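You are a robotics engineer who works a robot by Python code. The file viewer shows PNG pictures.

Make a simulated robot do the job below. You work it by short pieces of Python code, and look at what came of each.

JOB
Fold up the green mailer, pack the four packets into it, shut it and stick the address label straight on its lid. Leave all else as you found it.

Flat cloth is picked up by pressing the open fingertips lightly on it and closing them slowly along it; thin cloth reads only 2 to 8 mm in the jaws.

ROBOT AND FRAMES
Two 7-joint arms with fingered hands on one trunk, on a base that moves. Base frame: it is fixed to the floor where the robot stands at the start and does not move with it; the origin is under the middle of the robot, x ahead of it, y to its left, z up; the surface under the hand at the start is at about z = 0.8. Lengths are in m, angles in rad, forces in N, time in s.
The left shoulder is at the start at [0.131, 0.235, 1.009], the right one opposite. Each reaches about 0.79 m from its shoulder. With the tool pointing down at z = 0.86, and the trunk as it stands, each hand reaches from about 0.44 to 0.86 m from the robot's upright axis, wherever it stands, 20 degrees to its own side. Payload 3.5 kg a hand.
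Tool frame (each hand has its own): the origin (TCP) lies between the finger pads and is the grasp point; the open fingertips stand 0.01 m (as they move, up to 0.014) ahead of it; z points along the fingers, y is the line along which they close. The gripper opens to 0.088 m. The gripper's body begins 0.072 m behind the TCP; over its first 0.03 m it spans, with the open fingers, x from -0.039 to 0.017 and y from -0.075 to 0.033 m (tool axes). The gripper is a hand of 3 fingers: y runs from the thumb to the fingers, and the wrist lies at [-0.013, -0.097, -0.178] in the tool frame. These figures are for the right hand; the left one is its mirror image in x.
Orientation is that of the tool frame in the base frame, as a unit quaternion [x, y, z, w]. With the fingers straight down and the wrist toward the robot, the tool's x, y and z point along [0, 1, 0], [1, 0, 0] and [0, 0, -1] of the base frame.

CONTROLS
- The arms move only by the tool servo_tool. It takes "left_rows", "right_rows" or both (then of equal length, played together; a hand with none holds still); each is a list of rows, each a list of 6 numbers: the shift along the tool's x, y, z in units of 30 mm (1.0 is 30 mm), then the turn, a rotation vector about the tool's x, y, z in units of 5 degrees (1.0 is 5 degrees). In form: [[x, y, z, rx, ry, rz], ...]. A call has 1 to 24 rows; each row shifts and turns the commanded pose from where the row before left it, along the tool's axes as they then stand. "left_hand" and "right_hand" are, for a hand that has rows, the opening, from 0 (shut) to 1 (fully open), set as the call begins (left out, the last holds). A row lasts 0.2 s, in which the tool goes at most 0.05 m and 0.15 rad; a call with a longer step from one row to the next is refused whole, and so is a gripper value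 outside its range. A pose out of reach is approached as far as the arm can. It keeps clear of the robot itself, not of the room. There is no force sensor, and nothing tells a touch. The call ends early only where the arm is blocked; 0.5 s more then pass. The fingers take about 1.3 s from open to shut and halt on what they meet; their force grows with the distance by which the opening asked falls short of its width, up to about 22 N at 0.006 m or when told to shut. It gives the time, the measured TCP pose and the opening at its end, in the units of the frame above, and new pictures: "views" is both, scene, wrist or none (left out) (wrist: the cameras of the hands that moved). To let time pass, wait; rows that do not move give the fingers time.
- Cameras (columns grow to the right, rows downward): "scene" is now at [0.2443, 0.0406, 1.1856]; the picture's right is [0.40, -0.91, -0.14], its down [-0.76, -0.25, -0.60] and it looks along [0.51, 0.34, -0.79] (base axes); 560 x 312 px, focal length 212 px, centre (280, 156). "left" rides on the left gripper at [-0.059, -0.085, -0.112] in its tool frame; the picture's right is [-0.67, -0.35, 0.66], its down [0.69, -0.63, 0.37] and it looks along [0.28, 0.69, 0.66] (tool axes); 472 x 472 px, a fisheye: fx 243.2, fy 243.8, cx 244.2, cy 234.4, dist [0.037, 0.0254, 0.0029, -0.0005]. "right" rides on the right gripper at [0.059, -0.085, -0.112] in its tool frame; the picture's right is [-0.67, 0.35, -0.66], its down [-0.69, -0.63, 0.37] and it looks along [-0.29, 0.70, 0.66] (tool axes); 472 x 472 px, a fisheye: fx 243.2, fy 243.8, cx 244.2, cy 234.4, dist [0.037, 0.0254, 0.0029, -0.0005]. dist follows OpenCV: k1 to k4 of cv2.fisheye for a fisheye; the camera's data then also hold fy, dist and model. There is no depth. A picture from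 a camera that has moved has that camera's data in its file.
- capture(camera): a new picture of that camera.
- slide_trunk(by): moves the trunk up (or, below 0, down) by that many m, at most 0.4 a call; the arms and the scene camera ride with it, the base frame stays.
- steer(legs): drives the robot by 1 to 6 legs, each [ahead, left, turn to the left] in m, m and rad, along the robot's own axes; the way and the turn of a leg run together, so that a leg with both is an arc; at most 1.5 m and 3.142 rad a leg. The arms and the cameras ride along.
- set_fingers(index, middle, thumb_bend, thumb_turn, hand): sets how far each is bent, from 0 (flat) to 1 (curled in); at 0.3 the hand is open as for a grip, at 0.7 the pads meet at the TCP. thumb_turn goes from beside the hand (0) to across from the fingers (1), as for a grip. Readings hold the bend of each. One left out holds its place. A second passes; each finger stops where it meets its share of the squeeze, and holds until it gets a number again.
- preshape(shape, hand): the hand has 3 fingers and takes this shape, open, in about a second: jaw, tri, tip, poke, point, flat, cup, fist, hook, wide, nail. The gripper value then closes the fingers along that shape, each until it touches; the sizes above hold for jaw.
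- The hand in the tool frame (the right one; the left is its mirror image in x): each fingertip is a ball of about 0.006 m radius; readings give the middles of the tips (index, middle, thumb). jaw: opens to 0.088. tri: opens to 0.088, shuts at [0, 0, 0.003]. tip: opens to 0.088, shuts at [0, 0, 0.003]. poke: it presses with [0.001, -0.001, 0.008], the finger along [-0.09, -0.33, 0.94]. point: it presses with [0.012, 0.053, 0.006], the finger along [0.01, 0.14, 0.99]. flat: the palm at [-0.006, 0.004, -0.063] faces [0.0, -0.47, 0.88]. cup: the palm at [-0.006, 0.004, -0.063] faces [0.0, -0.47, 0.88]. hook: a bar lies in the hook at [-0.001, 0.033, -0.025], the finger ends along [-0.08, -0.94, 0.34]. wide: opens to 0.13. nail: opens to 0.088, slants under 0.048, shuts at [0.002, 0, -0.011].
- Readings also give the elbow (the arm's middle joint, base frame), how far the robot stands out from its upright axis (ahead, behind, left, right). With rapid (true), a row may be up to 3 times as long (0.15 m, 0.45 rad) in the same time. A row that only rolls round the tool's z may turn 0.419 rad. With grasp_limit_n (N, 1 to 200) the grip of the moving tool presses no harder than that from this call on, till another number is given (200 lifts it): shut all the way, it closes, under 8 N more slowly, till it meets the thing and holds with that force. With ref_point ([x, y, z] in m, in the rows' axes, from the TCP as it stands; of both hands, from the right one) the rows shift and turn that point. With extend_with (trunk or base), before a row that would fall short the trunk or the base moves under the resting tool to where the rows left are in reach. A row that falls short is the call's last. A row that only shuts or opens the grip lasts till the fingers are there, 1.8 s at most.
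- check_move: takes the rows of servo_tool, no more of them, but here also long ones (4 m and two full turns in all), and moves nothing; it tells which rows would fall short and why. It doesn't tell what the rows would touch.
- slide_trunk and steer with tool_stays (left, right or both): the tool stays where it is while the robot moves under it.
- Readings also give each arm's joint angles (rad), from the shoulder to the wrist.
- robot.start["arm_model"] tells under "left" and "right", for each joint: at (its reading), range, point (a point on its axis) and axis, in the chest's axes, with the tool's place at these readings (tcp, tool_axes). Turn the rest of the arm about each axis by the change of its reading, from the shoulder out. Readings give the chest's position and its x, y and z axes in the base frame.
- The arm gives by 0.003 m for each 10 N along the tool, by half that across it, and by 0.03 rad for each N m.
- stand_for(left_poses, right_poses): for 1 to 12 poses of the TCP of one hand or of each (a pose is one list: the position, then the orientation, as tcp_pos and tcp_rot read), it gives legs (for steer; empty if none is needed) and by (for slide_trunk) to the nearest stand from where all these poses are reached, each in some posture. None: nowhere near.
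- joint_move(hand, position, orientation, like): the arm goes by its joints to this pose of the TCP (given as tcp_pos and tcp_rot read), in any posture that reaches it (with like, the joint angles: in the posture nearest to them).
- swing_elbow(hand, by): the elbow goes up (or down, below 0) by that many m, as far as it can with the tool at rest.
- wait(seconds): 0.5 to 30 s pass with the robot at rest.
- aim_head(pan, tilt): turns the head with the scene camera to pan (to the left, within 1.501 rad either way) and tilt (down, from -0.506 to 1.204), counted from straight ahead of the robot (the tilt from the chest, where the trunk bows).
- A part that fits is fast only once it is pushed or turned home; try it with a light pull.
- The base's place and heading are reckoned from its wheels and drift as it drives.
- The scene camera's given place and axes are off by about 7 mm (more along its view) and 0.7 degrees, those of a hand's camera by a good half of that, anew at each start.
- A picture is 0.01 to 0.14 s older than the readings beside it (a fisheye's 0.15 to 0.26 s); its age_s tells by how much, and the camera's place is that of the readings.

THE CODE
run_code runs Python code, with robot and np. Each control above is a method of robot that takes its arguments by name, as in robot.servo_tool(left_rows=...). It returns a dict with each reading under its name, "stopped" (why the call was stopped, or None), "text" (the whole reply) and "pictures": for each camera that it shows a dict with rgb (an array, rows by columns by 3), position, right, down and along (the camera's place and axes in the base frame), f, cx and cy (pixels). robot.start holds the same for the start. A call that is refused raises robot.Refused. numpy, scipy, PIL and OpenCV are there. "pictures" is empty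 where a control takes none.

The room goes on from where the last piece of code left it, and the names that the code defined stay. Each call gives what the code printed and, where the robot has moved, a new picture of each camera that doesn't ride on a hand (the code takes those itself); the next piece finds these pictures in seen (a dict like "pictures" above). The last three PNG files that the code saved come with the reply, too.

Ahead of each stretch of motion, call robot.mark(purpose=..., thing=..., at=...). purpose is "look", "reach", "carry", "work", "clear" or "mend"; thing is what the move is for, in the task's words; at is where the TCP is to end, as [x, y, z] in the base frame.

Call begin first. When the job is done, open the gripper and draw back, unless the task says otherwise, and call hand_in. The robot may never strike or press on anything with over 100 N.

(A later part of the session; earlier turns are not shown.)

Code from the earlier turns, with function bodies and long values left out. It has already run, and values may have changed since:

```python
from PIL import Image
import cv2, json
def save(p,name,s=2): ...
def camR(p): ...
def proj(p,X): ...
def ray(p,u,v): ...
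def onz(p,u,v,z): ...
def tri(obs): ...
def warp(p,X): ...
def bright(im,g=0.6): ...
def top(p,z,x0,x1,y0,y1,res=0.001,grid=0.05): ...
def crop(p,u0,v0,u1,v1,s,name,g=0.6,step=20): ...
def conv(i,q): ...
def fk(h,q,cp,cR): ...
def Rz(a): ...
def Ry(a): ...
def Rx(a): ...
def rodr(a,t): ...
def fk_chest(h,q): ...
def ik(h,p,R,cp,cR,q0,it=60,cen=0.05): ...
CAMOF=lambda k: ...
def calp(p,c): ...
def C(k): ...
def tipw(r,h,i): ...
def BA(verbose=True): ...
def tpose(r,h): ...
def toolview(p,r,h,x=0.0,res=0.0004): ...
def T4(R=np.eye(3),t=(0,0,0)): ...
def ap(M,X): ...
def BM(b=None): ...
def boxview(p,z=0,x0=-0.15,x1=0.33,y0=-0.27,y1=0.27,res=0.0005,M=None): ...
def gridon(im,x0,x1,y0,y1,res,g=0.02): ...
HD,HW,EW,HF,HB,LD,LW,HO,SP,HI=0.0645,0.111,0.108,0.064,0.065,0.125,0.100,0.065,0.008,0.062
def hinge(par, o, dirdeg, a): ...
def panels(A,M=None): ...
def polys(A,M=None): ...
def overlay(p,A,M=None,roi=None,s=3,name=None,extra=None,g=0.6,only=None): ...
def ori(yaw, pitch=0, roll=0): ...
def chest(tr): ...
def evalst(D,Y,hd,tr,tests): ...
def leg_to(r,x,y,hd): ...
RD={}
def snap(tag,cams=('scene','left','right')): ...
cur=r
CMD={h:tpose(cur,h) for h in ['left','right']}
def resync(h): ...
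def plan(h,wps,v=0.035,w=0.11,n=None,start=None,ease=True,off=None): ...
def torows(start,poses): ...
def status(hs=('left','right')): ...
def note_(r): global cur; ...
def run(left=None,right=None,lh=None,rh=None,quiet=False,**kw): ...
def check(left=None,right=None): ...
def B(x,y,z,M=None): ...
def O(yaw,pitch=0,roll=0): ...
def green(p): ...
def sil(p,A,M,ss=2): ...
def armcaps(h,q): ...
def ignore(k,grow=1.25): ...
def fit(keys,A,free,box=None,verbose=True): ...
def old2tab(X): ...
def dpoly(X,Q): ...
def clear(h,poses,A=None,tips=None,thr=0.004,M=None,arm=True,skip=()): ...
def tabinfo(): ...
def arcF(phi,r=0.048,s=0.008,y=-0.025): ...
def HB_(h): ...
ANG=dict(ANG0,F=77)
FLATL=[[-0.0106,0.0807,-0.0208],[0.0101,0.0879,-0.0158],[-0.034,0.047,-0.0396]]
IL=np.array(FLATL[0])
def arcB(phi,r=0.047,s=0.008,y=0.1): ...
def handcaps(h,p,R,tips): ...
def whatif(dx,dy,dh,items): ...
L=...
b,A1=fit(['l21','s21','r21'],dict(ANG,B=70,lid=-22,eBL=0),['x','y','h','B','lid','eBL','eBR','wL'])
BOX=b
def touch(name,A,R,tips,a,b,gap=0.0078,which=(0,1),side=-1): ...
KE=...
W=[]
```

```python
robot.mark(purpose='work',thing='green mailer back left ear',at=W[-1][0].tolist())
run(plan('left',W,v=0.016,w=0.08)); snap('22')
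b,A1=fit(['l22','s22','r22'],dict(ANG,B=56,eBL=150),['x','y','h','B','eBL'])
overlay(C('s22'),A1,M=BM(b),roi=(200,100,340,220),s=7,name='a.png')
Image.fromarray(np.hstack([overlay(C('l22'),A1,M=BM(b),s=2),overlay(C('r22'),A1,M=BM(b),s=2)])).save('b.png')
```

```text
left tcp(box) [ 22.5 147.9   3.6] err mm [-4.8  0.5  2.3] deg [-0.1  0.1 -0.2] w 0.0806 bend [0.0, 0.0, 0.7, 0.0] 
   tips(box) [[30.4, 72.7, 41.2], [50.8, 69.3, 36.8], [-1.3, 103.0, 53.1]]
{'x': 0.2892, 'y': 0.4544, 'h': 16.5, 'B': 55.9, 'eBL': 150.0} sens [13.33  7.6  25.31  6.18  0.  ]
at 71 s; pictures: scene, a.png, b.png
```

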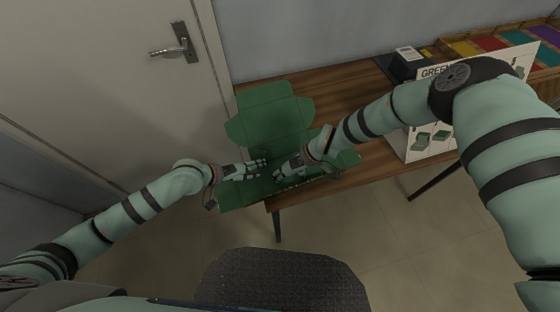

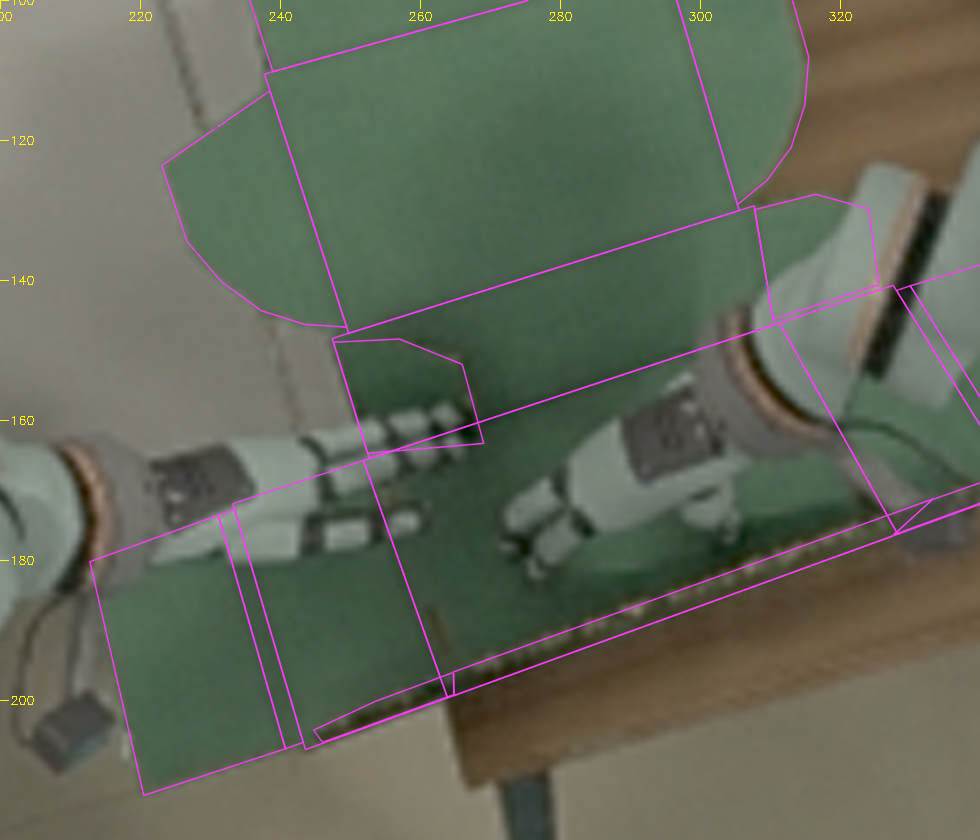

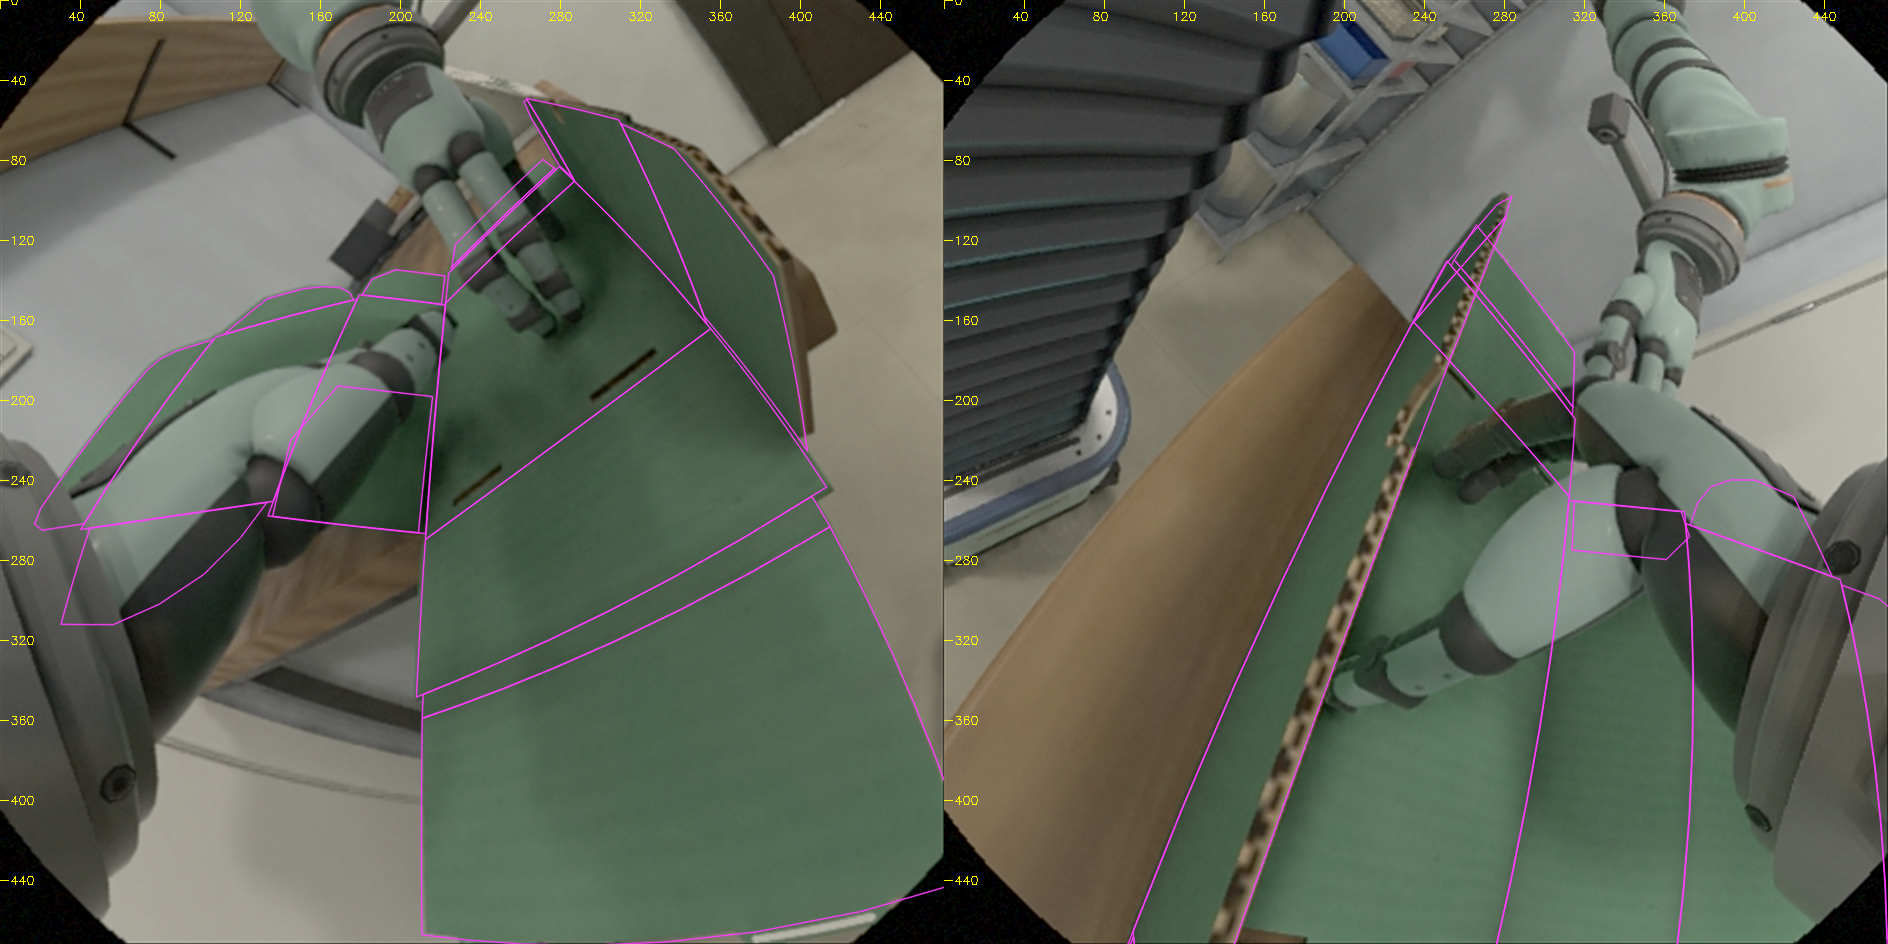

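```python
BOX.update(x=0.2902,y=0.4515,h=16.8); ANG.update(eBL=75)
def tipP(pt,R,i,tips=FLATL): return (B(*pt)-R@np.array(tips[i]),R)
KE=[(0,79,-72,14,.046),(25,83,-76,14,.046),(55,83,-86,14,.046),(85,79,-98,13,.045),(110,74,-110,12,.044),(135,70,-120,10,.045),(158,67,-126,8,.046)]
WF=[]
for e,Fw,yw,pt,a in KE:
    A=dict(ANG,F=Fw,eFL=e); R=O(yw,pt); p,i=touch('eFL',A,R,FLATL,a,0.026); WF.append((p,R))
    print(e,i,[(ap(np.linalg.inv(BM()),p+R@np.array(t))*1000).round().tolist() for t in FLATL],end=' '); clear('left',[(p,R)]*2,A,tips=FLATL,thr=0.003)
L=plan('left',[tipP((0.036,0.10,0.042),O(-85,13),1),tipP((0.02,0.145,0.04),O(-86,14),1),tipP((-0.04,0.19,0.034),O(-78,14),1),tipP((-0.085,0.182,0.028),O(-72,14),1),tipP((-0.088,0.156,0.026),O(-72,14),1)],v=0.025,w=0.09)
clear('left',L[3:],ANG,tips=FLATL)
Rr=[CMD['right']]*4+plan('right',[(B(-0.028,0.005,0.018),O(79,0,-4)),(B(-0.014,-0.048,0.018),O(74,0,0)),(B(-0.012,-0.052,0.0005),O(74,0,0))],v=0.018)
clear('right',Rr,ANG,skip=['base','table']); check(L,Rr)
```

```text
0 1 [[-99.0, 155.0, 27.0], [-77.0, 154.0, 24.0], [-133.0, 184.0, 37.0]] left n 2 joint margin 0.31 ikerr 0.0000 {'eFL/tip1': (np.float64(1.6), 0)}
25 1 [[-77.0, 156.0, 30.0], [-55.0, 153.0, 27.0], [-109.0, 186.0, 41.0]] left n 2 joint margin 0.35 ikerr 0.0000 {'eFL/tip1': (np.float64(1.6), 0)}
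55 1 [[-56.0, 148.0, 33.0], [-35.0, 141.0, 30.0], [-82.0, 183.0, 43.0]] left n 2 joint margin 0.47 ikerr 0.0000 {'eFL/tip1': (np.float64(1.6), 0)}
85 1 [[-45.0, 131.0, 37.0], [-26.0, 120.0, 34.0], [-64.0, 171.0, 48.0]] left n 2 joint margin 0.60 ikerr 0.0000 {'eFL/tip1': (np.float64(1.6), 0)}
110 1 [[-46.0, 115.0, 41.0], [-29.0, 100.0, 37.0], [-55.0, 158.0, 52.0]] left n 2 joint margin 0.73 ikerr 0.0000 {'eFL/tip1': (np.float64(1.6), 0)}
135 1 [[-52.0, 99.0, 41.0], [-38.0, 82.0, 37.0], [-54.0, 142.0, 54.0]] left n 2 joint margin 0.83 ikerr 0.0000 {'eFL/tip1': (np.float64(1.6), 0)}
158 0 [[-52.0, 68.0, 33.0], [-40.0, 50.0, 30.0], [-50.0, 111.0, 47.0]] left n 2 joint margin 0.84 ikerr 0.0000 {'eFL/tip0': (np.float64(1.6), 0)}
left n 9 joint margin 0.28 ikerr 0.0000 {}
right n 11 joint margin 0.27 ikerr 0.0000 {}
left every row is in reach
left fingertips at the last pose, as now bent (base frame): [[0.137, 0.57, 0.832], [0.157, 0.574, 0.828], [0.096, 0.587, 0.843]]
right every row is in reach
right fingertips at the last pose, as now bent (base frame): [[0.286, 0.44, 0.801], [0.3, 0.44, 0.801], [0.293, 0.353, 0.802]]
at 71 s; pictures: scene
```

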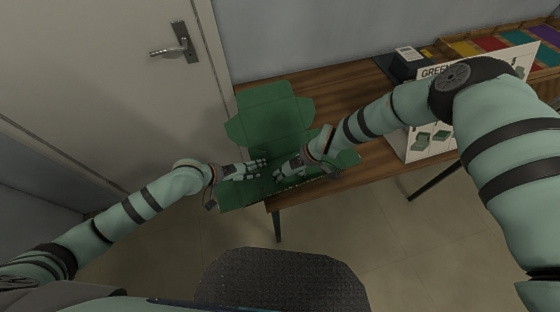

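```python
robot.mark(purpose='reach',thing='green mailer front left ear',at=L[-1][0].tolist())
run(L,Rr); snap('23')
b,A1=fit(['l23','s23','r23'],ANG,['x','y','h','B','eBL'])
d=np.hypot(b['x']-BOX['x'],b['y']-BOX['y']); print(d)
Image.fromarray(np.hstack([overlay(C('l23'),A1,M=BM(b),s=2),overlay(C('r23'),A1,M=BM(b),s=2)])).save('a.png')
if d<0.006 and abs(b['h']-BOX['h'])<2:
    robot.mark(purpose='work',thing='green mailer front left ear',at=WF[-1][0].tolist())
    run(plan('left',WF,v=0.016,w=0.08)); snap('24')
    Image.fromarray(np.hstack([overlay(C('l24'),dict(A1,F=68,eFL=152),s=2),overlay(C('r24'),dict(A1,F=68,eFL=152),s=2)])).save('b.png')
```

```text
left tcp(box) [-124.6  230.7  -10. ] err mm [-1.9  0.3  0.6] deg [-0.3 -0.1 -0.1] w 0.0806 bend [0.0, 0.0, 0.7, 0.0] 
   tips(box) [[-111.9, 157.7, 30.4], [-90.5, 155.4, 27.7], [-145.8, 186.0, 40.9]]
right tcp(box) [-15.3 -51.1   8.6] err mm [-3.3  0.9  8.1] deg [ 0.8 -0.8  0.2] w 0.0714 bend [0.36, 0.37, 0.38, 0.98] 
   tips(box) [[-7.5, -7.3, 6.0], [4.9, -12.2, 6.6], [-27.8, -93.6, 5.8]]
{'x': 0.2935, 'y': 0.4564, 'h': 16.3, 'B': 56.0, 'eBL': 73.0} sens [ 7.67  4.23 14.91  5.23  0.42]
0.005873041701171904
left tcp(box) [ -1.3 126.1   2.2] err mm [-3.   1.7  0.5] deg [-0.1 -0.1  0.2] w 0.0806 bend [0.0, 0.0, 0.7, 0.0] 
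   tips(box) [[-55.1, 69.4, 34.2], [-44.1, 51.1, 30.6], [-53.2, 112.4, 48.7]]
at 78 s; pictures: scene, a.png, b.png
```

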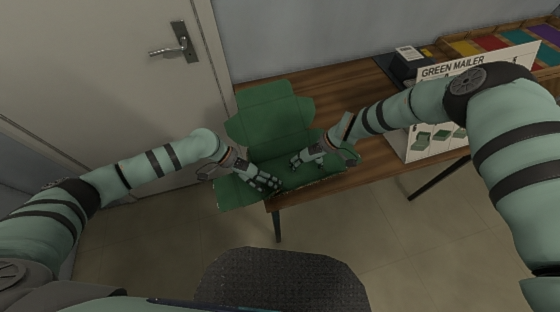

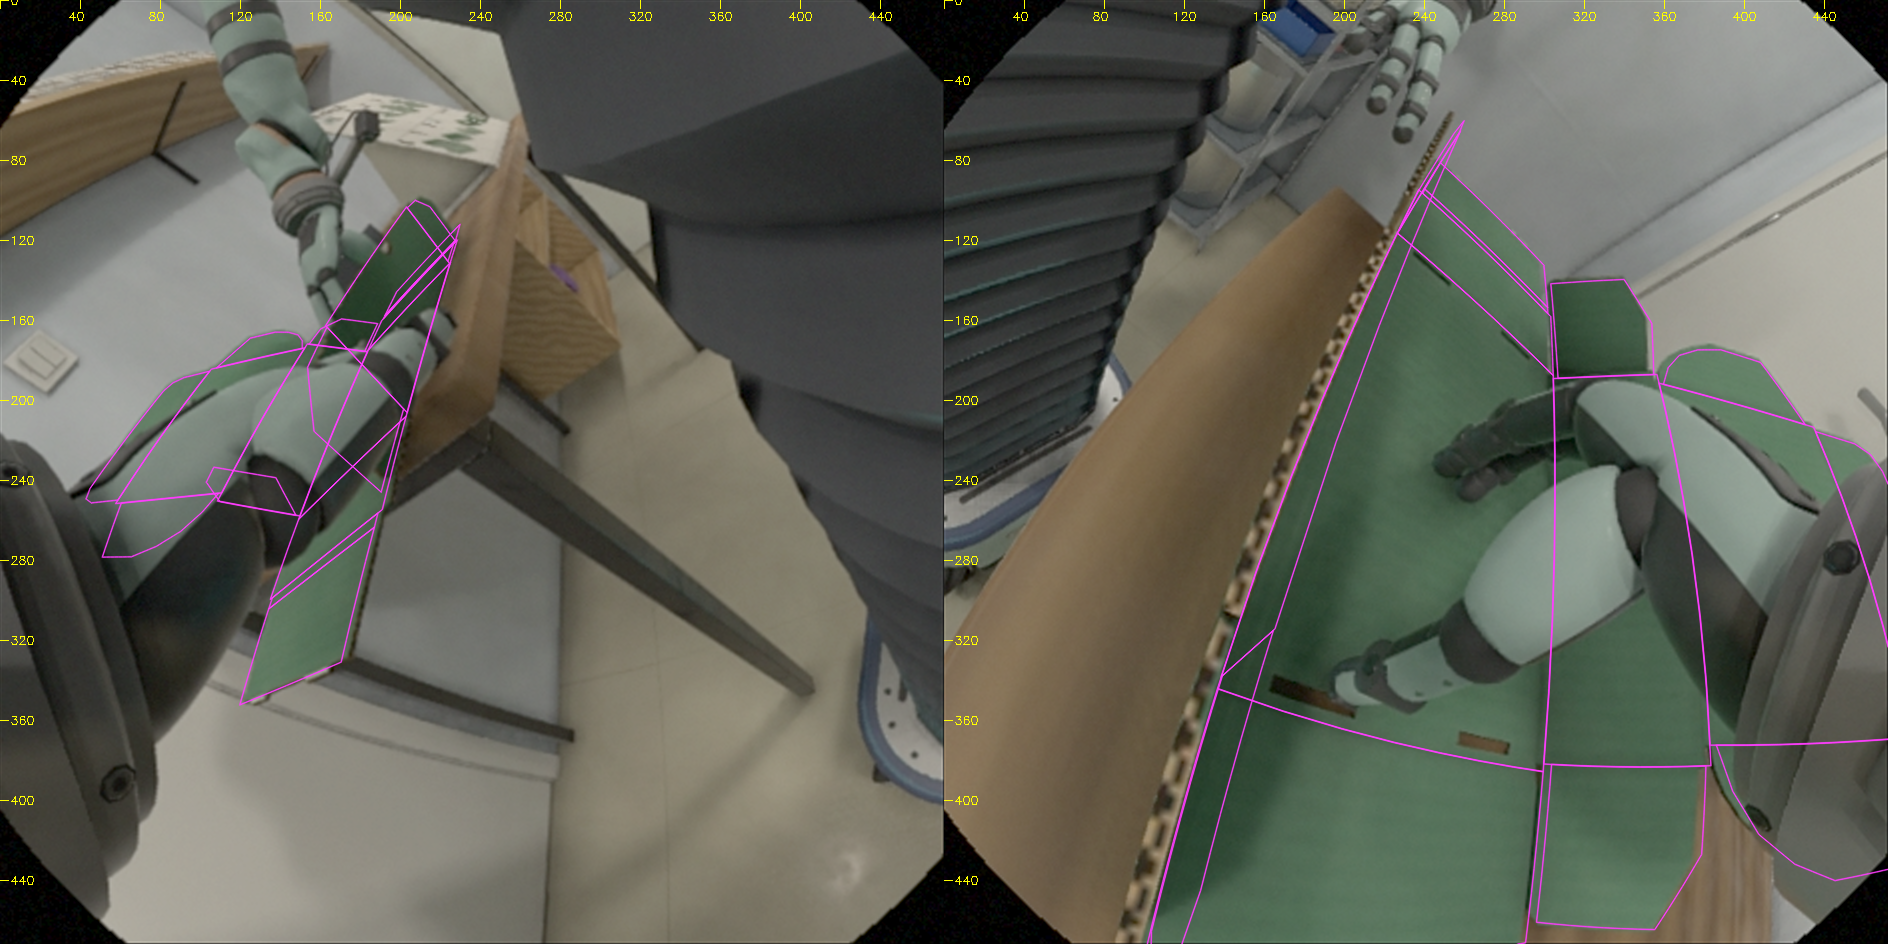

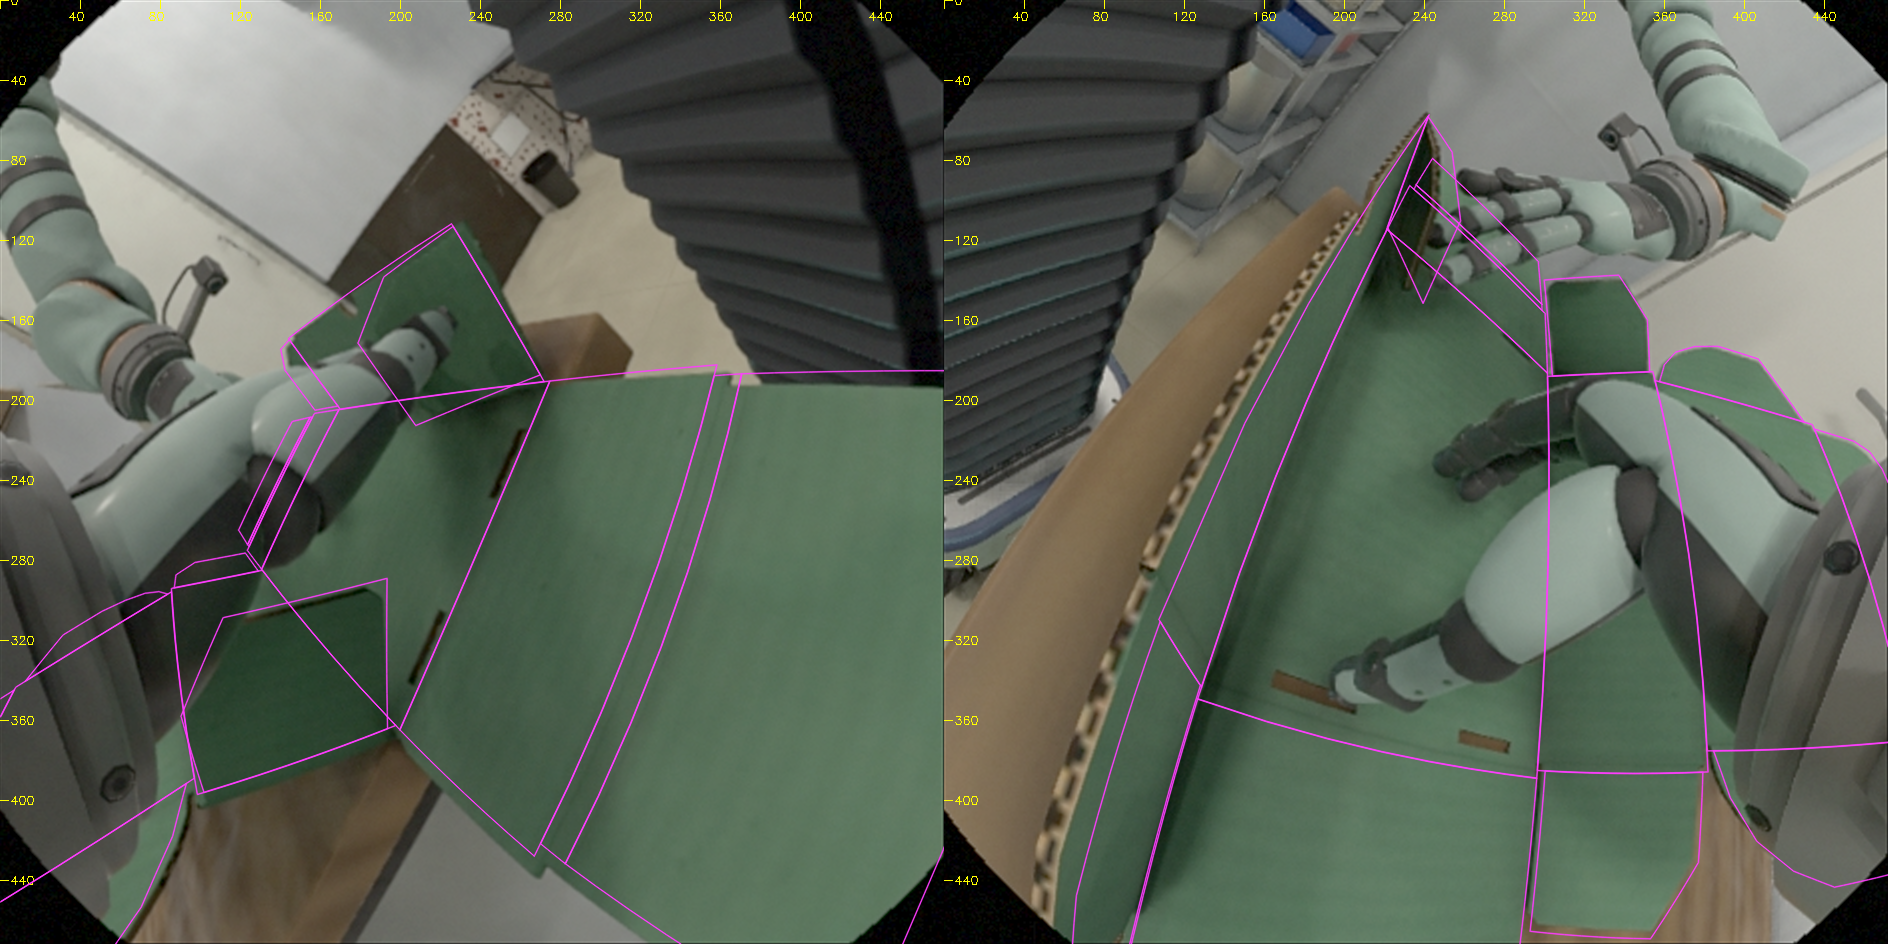

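```python
BOX.update(x=0.292,y=0.454,h=16.5); ANG.update(B=56,eBL=73,eFL=79,F=74)
L=plan('left',[tipP((-0.033,0.095,0.04),O(-114,11),1),tipP((-0.02,0.145,0.04),O(-100,15),1),tipP((0.008,0.22,0.035),O(-92,22),1),tipP((0.01,0.275,0.015),O(-90,28),1)],v=0.03,w=0.09)
robot.mark(purpose='reach',thing='green mailer left side wall',at=L[-1][0].tolist())
clear('left',L[3:],ANG,tips=FLATL); check(L)
run(L); note_(robot.preshape(shape='wide',hand='left')); print(cur['left_fingertips'],cur['left_bend']); snap('25')
b,A1=fit(['l25','s25','r25'],ANG,['x','y','h','F','B','lid','eBL','eFL'])
Image.fromarray(np.hstack([overlay(C('l25'),A1,M=BM(b),s=2),overlay(C('r25'),A1,M=BM(b),s=2)])).save('b.png')
```

```text
left n 8 joint margin 0.47 ikerr 0.0000 {'eFL/tip1': (np.float64(-4.4), 0)}
left every row is in reach
left fingertips at the last pose, as now bent (base frame): [[0.199, 0.723, 0.82], [0.219, 0.72, 0.82], [0.165, 0.752, 0.821]]
left tcp(box) [ -3.8 346.3 -38.5] err mm [-3.7  1.1  1.7] deg [-0.1 -0.1 -0.2] w 0.0806 bend [0.0, 0.01, 0.7, 0.0] 
   tips(box) [[-14.4, 284.7, 18.2], [5.1, 275.8, 13.5], [-37.9, 323.6, 19.5]]
[[-0.0046, 0.0695, -0.0115], [0.0093, 0.0714, -0.0094], [-0.0113, -0.0607, -0.0067]] [0.13, 0.15, 0.03, 0.76]
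{'x': 0.2897, 'y': 0.4569, 'h': 15.8, 'F': 67.1, 'B': 54.1, 'lid': -18.4, 'eBL': 81.0, 'eFL': 79.4} sens [13.35  5.8  21.87 13.84  4.54  2.96  0.67  0.43]
at 82 s; pictures: scene, b.png
```

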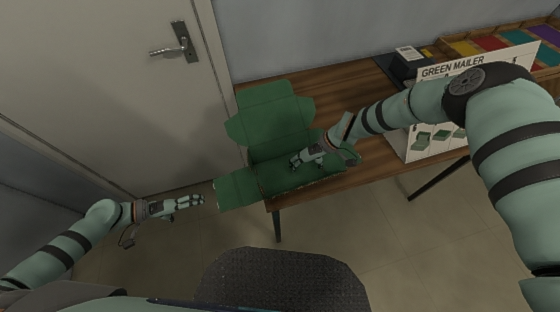

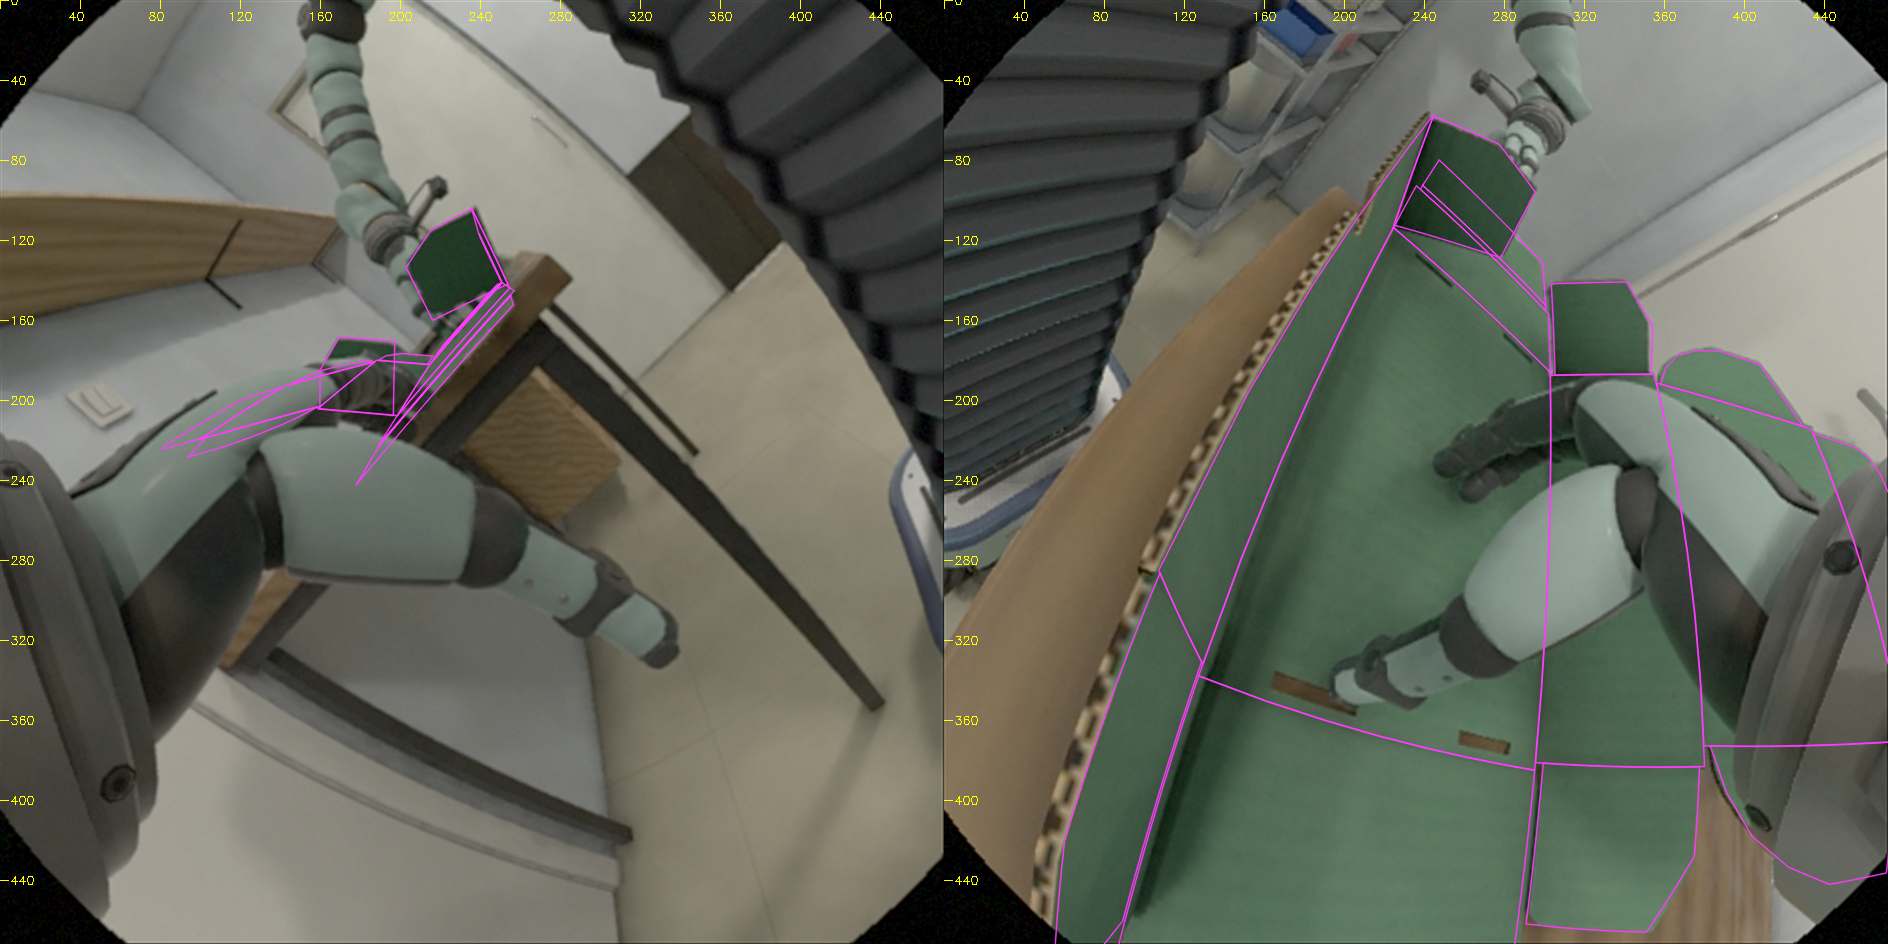

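```python
BOX.update(x=0.2905,y=0.455,h=16.2); ANG.update(F=67,B=54,lid=-18,eBL=79,eFL=79)
WIDEL=[[-0.0046,0.0700,-0.0115],[0.0093,0.0714,-0.0094],[-0.002,-0.070,-0.011]]; WM=np.mean(WIDEL[:2],0)
def wP(pt,R,i=None): return (B(*pt)-R@(WM if i is None else np.array(WIDEL[i])),R)
L=plan('left',[wP((-0.06,0.23,0.035),O(-80,24),1),wP((-0.10,0.14,0.042),O(-72,20),1),wP((-0.092,0.095,0.043),O(-70,18),1),wP((-0.0705,0.09,0.045),O(-70,18),1)],v=0.028,w=0.09)
clear('left',L,ANG,tips=WIDEL)
L2=plan('left',[wP((-0.09,0.10,0.04),O(-72,20),1),wP((-0.092,0.15,0.0),O(-80,30),1),wP((-0.075,0.165,-0.036),O(-87,35),1),wP((0.0,0.162,-0.038),O(-90,35))],v=0.028,w=0.09,start=L[-1])
clear('left',L2[1:],dict(ANG,F=77),tips=WIDEL); check(L+L2)
```

```text
left n 12 joint margin 0.26 ikerr 0.0000 {'F/tip1': (np.float64(-5.5), 10), 'eFL/tip1': (np.float64(-2.3), 10), 'F/tip0': (np.float64(-6.2), 11), 'eFL/f1': (np.float64(2.9), 11), 'eFL/tip0': (np.float64(1.1), 11)}
left n 9 joint margin 0.31 ikerr 0.0000 {}
left every row is in reach
left fingertips at the last pose, as now bent (base frame): [[0.235, 0.61, 0.766], [0.249, 0.612, 0.766], [0.206, 0.72, 0.685]]
at 82 s; pictures: scene
```

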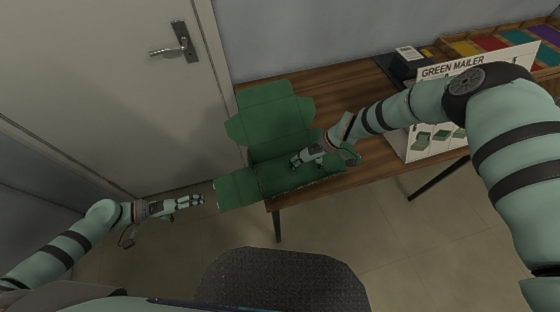

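```python
robot.mark(purpose='work',thing='green mailer front wall',at=L[-1][0].tolist())
run(L)
robot.mark(purpose='reach',thing='green mailer left side wall',at=L2[-1][0].tolist())
run(L2); print(cur['left_fingertips'])
def arcS(phi,r=0.052,s=0.008,x=0.003,sg=1):
    a=np.radians(phi); return (x,sg*(HW+r*np.cos(a)+s*np.sin(a)),-0.001+r*np.sin(a)-s*np.cos(a))
L=plan('left',[wP(arcS(a),O(-90,pt)) for a,pt in [(0,35),(20,35),(45,33),(70,30),(93,27)]],v=0.014,w=0.07)
clear('left',L,None,tips=WIDEL)
robot.mark(purpose='work',thing='green mailer left side wall',at=L[-1][0].tolist())
run(L); snap('26')
b,A1=fit(['l26','s26','r26'],dict(ANG,F=76,oL=90,sL=4,iL=4,eFL=90,eBL=90),['x','y','h','F','B','oL','iL'])
overlay(C('s26'),A1,M=BM(b),roi=(180,90,340,230),s=6,name='a.png')
Image.fromarray(np.hstack([overlay(C('l26'),A1,M=BM(b),s=2),overlay(C('r26'),A1,M=BM(b),s=2)])).save('b.png')
```

```text
left tcp(box) [-106.2  148.8   15.8] err mm [-4.7  0.9  1.8] deg [-0. -0.  0.] w 0.1298 bend [0.13, 0.15, 0.0, 1.0] 
   tips(box) [[-89.1, 88.5, 48.3], [-75.8, 92.2, 47.8], [-129.9, 215.8, 6.3]]
left tcp(box) [ -2.5 215.1 -86.2] err mm [-0.1  1.2  0.9] deg [-0.1 -0.3 -0.1] w 0.1299 bend [0.13, 0.15, 0.0, 1.0] 
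   tips(box) [[-7.4, 164.9, -36.9], [6.0, 164.3, -35.2], [-1.6, 280.3, -116.1]]
[[-0.0046, 0.0695, -0.0115], [0.0088, 0.0709, -0.0125], [0.0006, -0.0705, -0.013]]
left n 10 joint margin 0.54 ikerr 0.0000 {}
left tcp(box) [ -1.9 174.7  10.2] err mm [-2.6  0.2  0.3] deg [-0.1 -0.1  0.1] w 0.1299 bend [0.14, 0.16, 0.0, 1.0] 
   tips(box) [[-6.5, 118.1, 52.1], [7.1, 118.1, 52.0], [-1.5, 243.4, -10.4]]
{'x': 0.293, 'y': 0.4568, 'h': 16.3, 'F': 74.8, 'B': 53.9, 'oL': 80.2, 'iL': 10.1} sens [ 7.89  3.98 14.9   1.64  4.42  2.89  1.4 ]
at 90 s; pictures: scene, a.png, b.png
```

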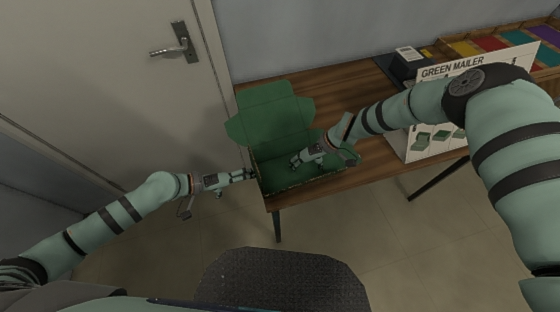

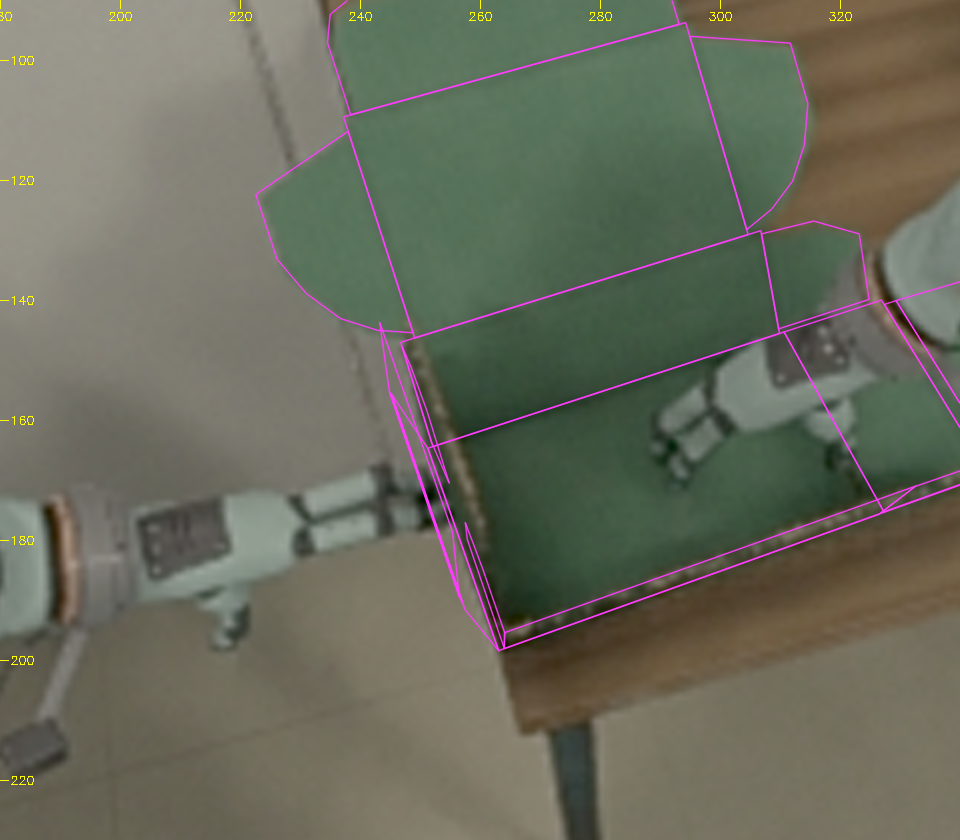

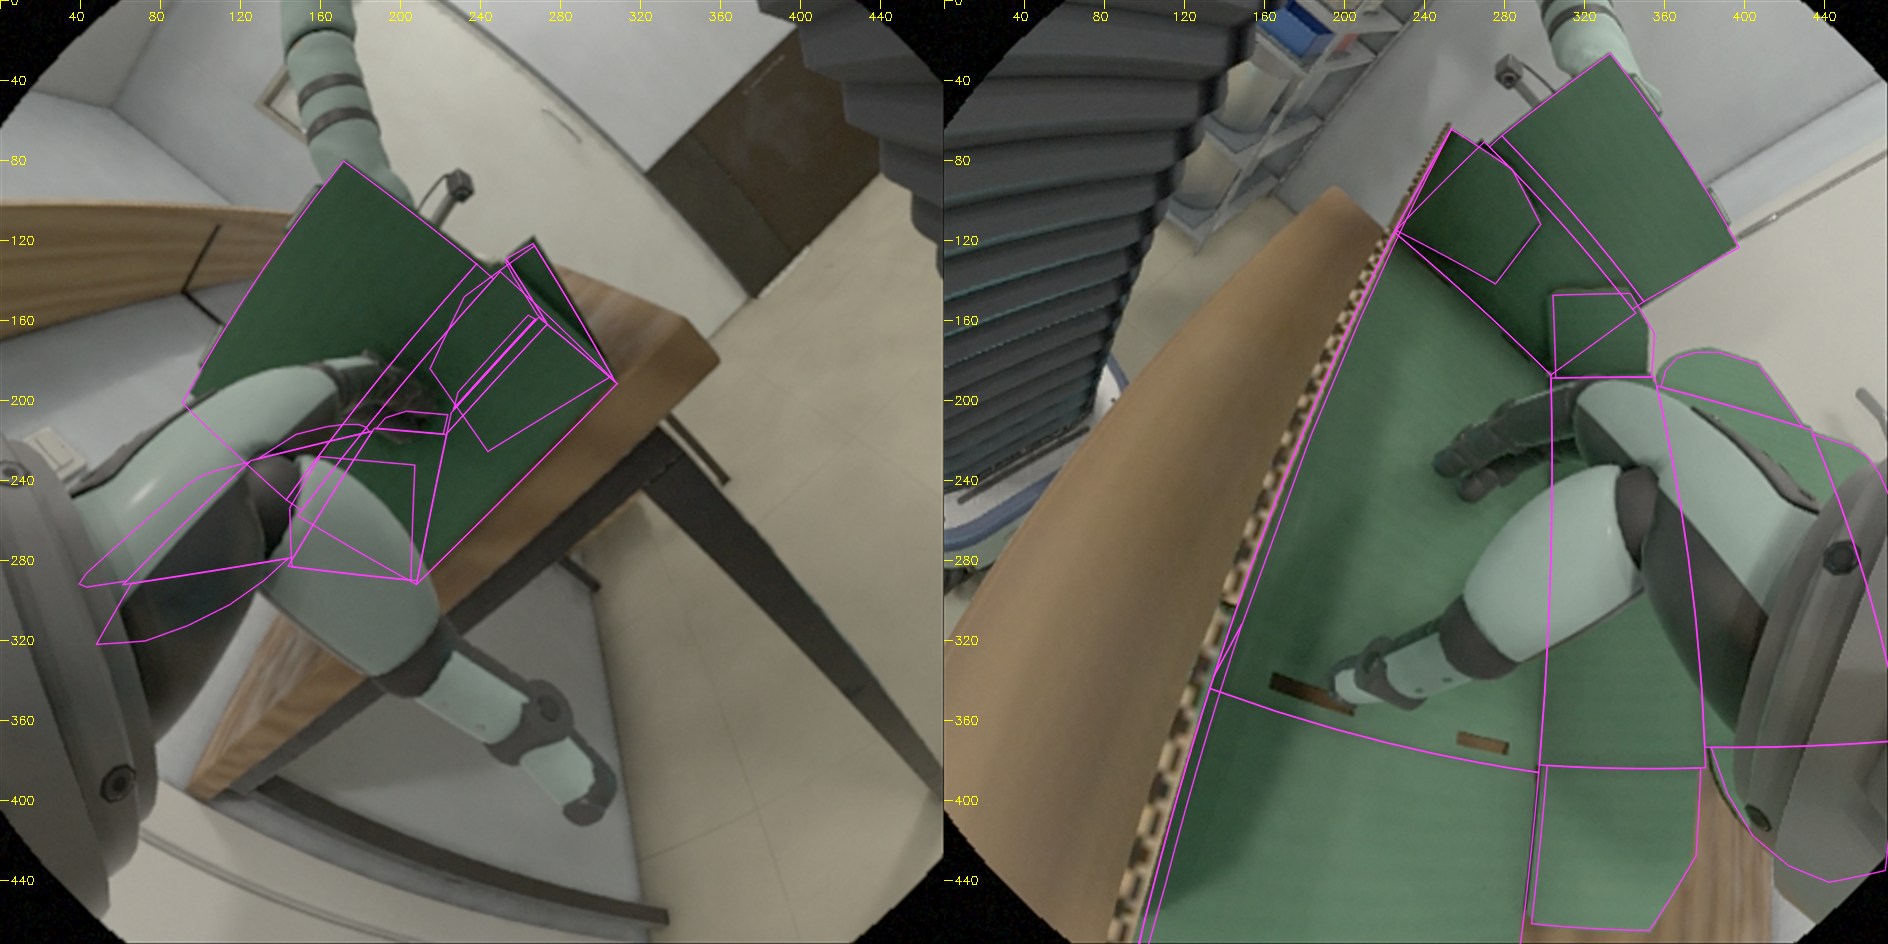

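```python
def tipcrops(lst,half=22,s=8):
    ims=[]
    for k,h in lst:
        T=[tipw(RD[k],h,i) for i in range(3)]; p=C(k); uv=proj(p,np.mean(T[:2],0)); u0,v0=int(uv[0])-half,int(uv[1])-half
        o=crop(p,u0,v0,u0+2*half,v0+2*half,s,None,step=10)
        for X in T[:2]:
            q=(proj(p,X)-[u0,v0])*s; rr=p['f']*0.006/np.linalg.norm(X-p['position'])*s
            cv2.circle(o,(int(q[0]),int(q[1])),int(rr),(255,0,0),1,cv2.LINE_AA)
        cv2.putText(o,k,(5,2*half*s-8),0,0.6,(255,255,0),2); ims.append(o)
    return ims
ims=tipcrops([('r23','left'),('r24','left'),('r16','left'),('r26','right'),('l16','right'),('l10','right'),('l13','right'),('l22','right'),('s25','left'),('s12','right')])
Image.fromarray(np.vstack([np.hstack(ims[:5]),np.hstack(ims[5:])])).save('a.png')
```

```text
at 90 s; pictures: a.png
```

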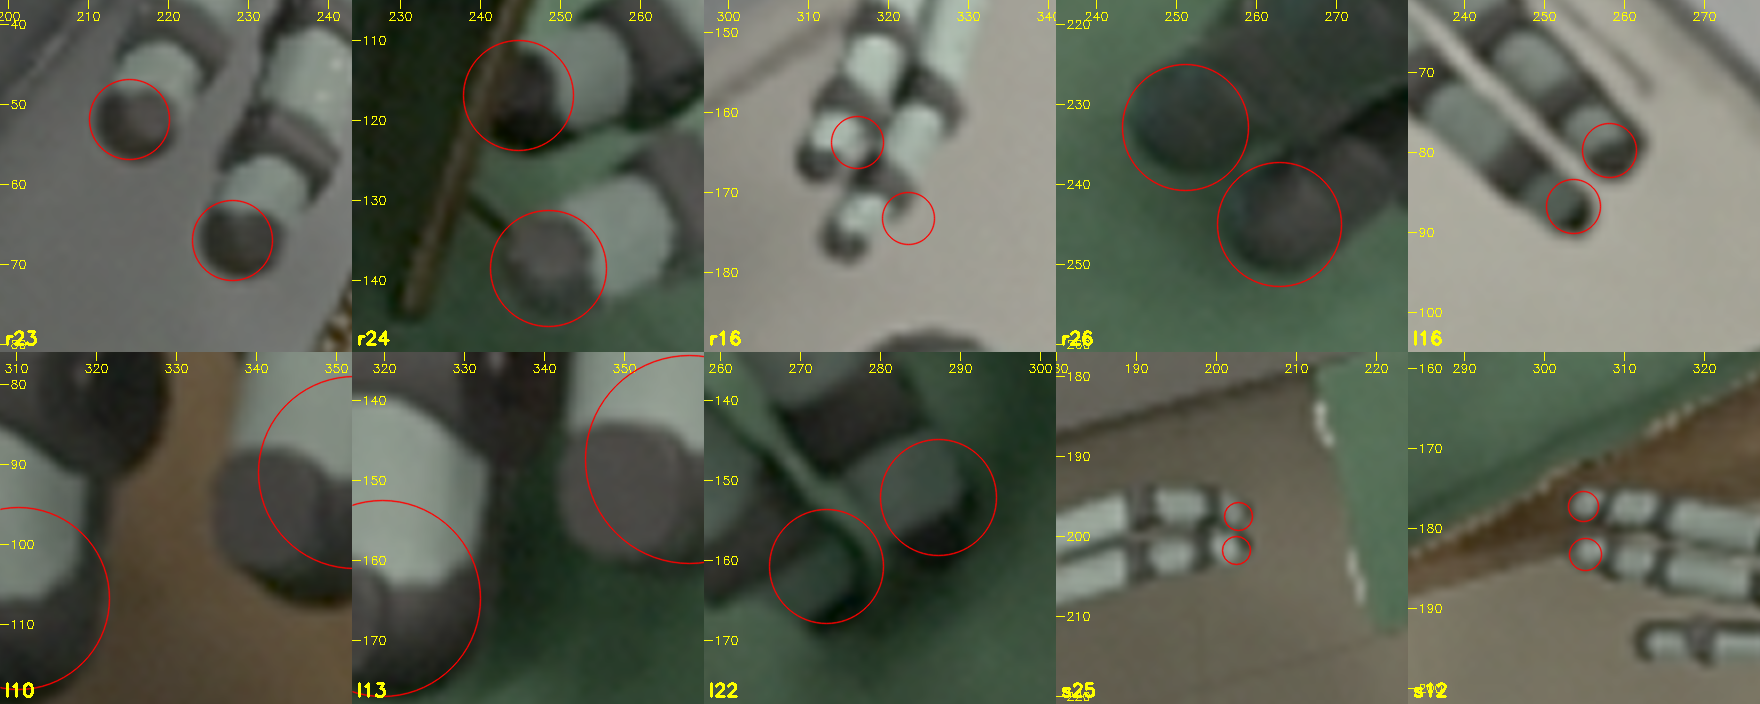

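```python
def inbox(k,u,v,z=0): return (ap(np.linalg.inv(BM()),onz(C(k),u,v,BOX['z']+z))*1000).round(1)
a=crop(C('r26'),150,320,300,400,6,None,g=0.5,step=10); b_=crop(C('r25'),200,100,350,200,6,None,g=0.45,step=10)
Image.fromarray(np.vstack([a,b_])).save('a.png')
for k,u,v in [('r26',164,337.5),('r26',163,347),('r26',205.5,357.5),('r26',257.5,365.7),('r26',257,373.5),('r26',282,377),('r26',282.5,369.6),('r25',245,135),('r25',286,173)]: print(inbox(k,u,v))
```

```text
[ -46.5 -101.5    0. ]
[ -45.6 -106.4    0. ]
[ -19.1 -104.7    0. ]
[  22.1 -101.     0. ]
[  22.6 -106.2    0. ]
[  48.3 -105.     0. ]
[ 48.  -99.5   0. ]
[-33.4 107.    0. ]
[ 32.6 106.    0. ]
at 90 s; pictures: a.png
```

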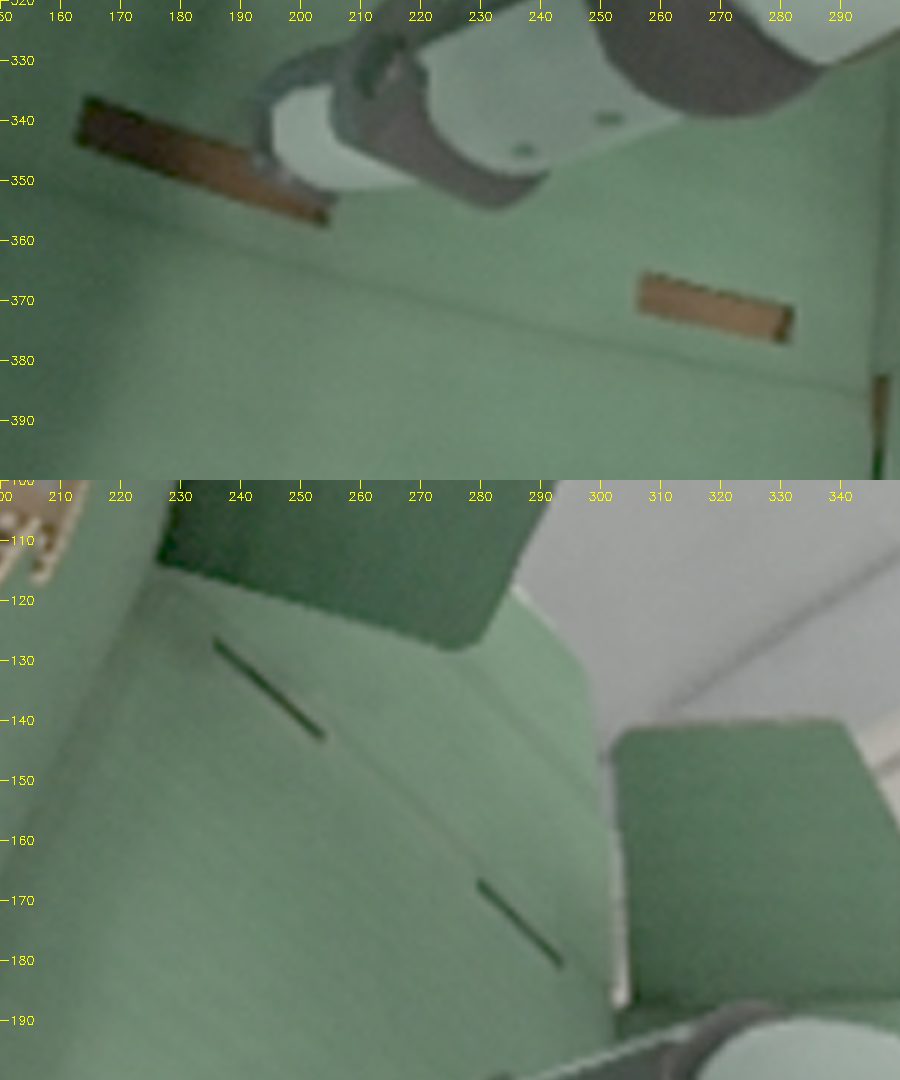

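```python
BOX.update(x=0.2906,y=0.456,h=16.6); ANG.update(F=75,B=54,eFL=90,eBL=90,oL=92,sL=4,iL=4)
def tipsW(gap,h='left'):
    y=gap/2+0.006; z=np.interp(y,[0.006,0.02,0.04,0.05,0.06,0.071],[0.003,0.005,0.0035,0.002,-0.004,-0.012]); s=1 if h=='right' else -1
    return [[0.005*s,y,z],[-0.009*s,y+0.0005,z],[0,-y-0.0005,z-0.001]]
def sideP(s,z,pitch,gap,h='left',x=0.0,ref='f'):
    sg=1 if h=='left' else -1; R=O(-90*sg,pitch); T=np.array(tipsW(gap,h)); off=T[:2].mean(0) if ref=='f' else T[2]
    return (B(x,sg*(HW-s),z)-R@off,R)
robot.mark(purpose='work',thing='green mailer left inner wall',at=sideP(0.04,0.088,36,0.05)[0].tolist())
run(plan('left',[sideP(-0.007,0.08,27,0.13,x=0.002),sideP(-0.002,0.102,28,0.13,x=0.002),sideP(0.012,0.104,30,0.13,x=0.002)],v=0.016))
run(plan('left',[sideP(0.019,0.097,32,0.09,x=0.002)],n=3,ease=False),lh=0.09/0.13)
snap('27')
b,A1=fit(['l27','s27','r27'],dict(ANG,oL=75,sL=35,iL=35),['oL','sL','iL'])
Image.fromarray(np.hstack([overlay(C('l27'),A1,M=BM(b),s=2),overlay(C('r27'),A1,M=BM(b),s=2)])).save('b.png')
```

```text
left tcp(box) [ -2.5 154.3  57.1] err mm [-2.5 -0.4 -0.9] deg [-0.2 -0.1 -0.1] w 0.1297 bend [0.14, 0.15, 0.0, 1.0] 
   tips(box) [[-7.3, 100.1, 102.0], [7.0, 98.2, 102.7], [-1.7, 221.8, 32.8]]
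left tcp(box) [ -3.2 137.1  72. ] err mm [-3.2  0.9  1. ] deg [-0.3 -0.  -0.1] w 0.0922 bend [0.3, 0.29, 0.2, 0.98] 
   tips(box) [[-7.2, 93.6, 99.2], [6.1, 91.9, 97.9], [-3.3, 182.3, 43.6]]
{'oL': 98.4, 'sL': 8.1, 'iL': 17.0} sens [2.79 1.91 1.82]
at 93 s; pictures: scene, b.png
```

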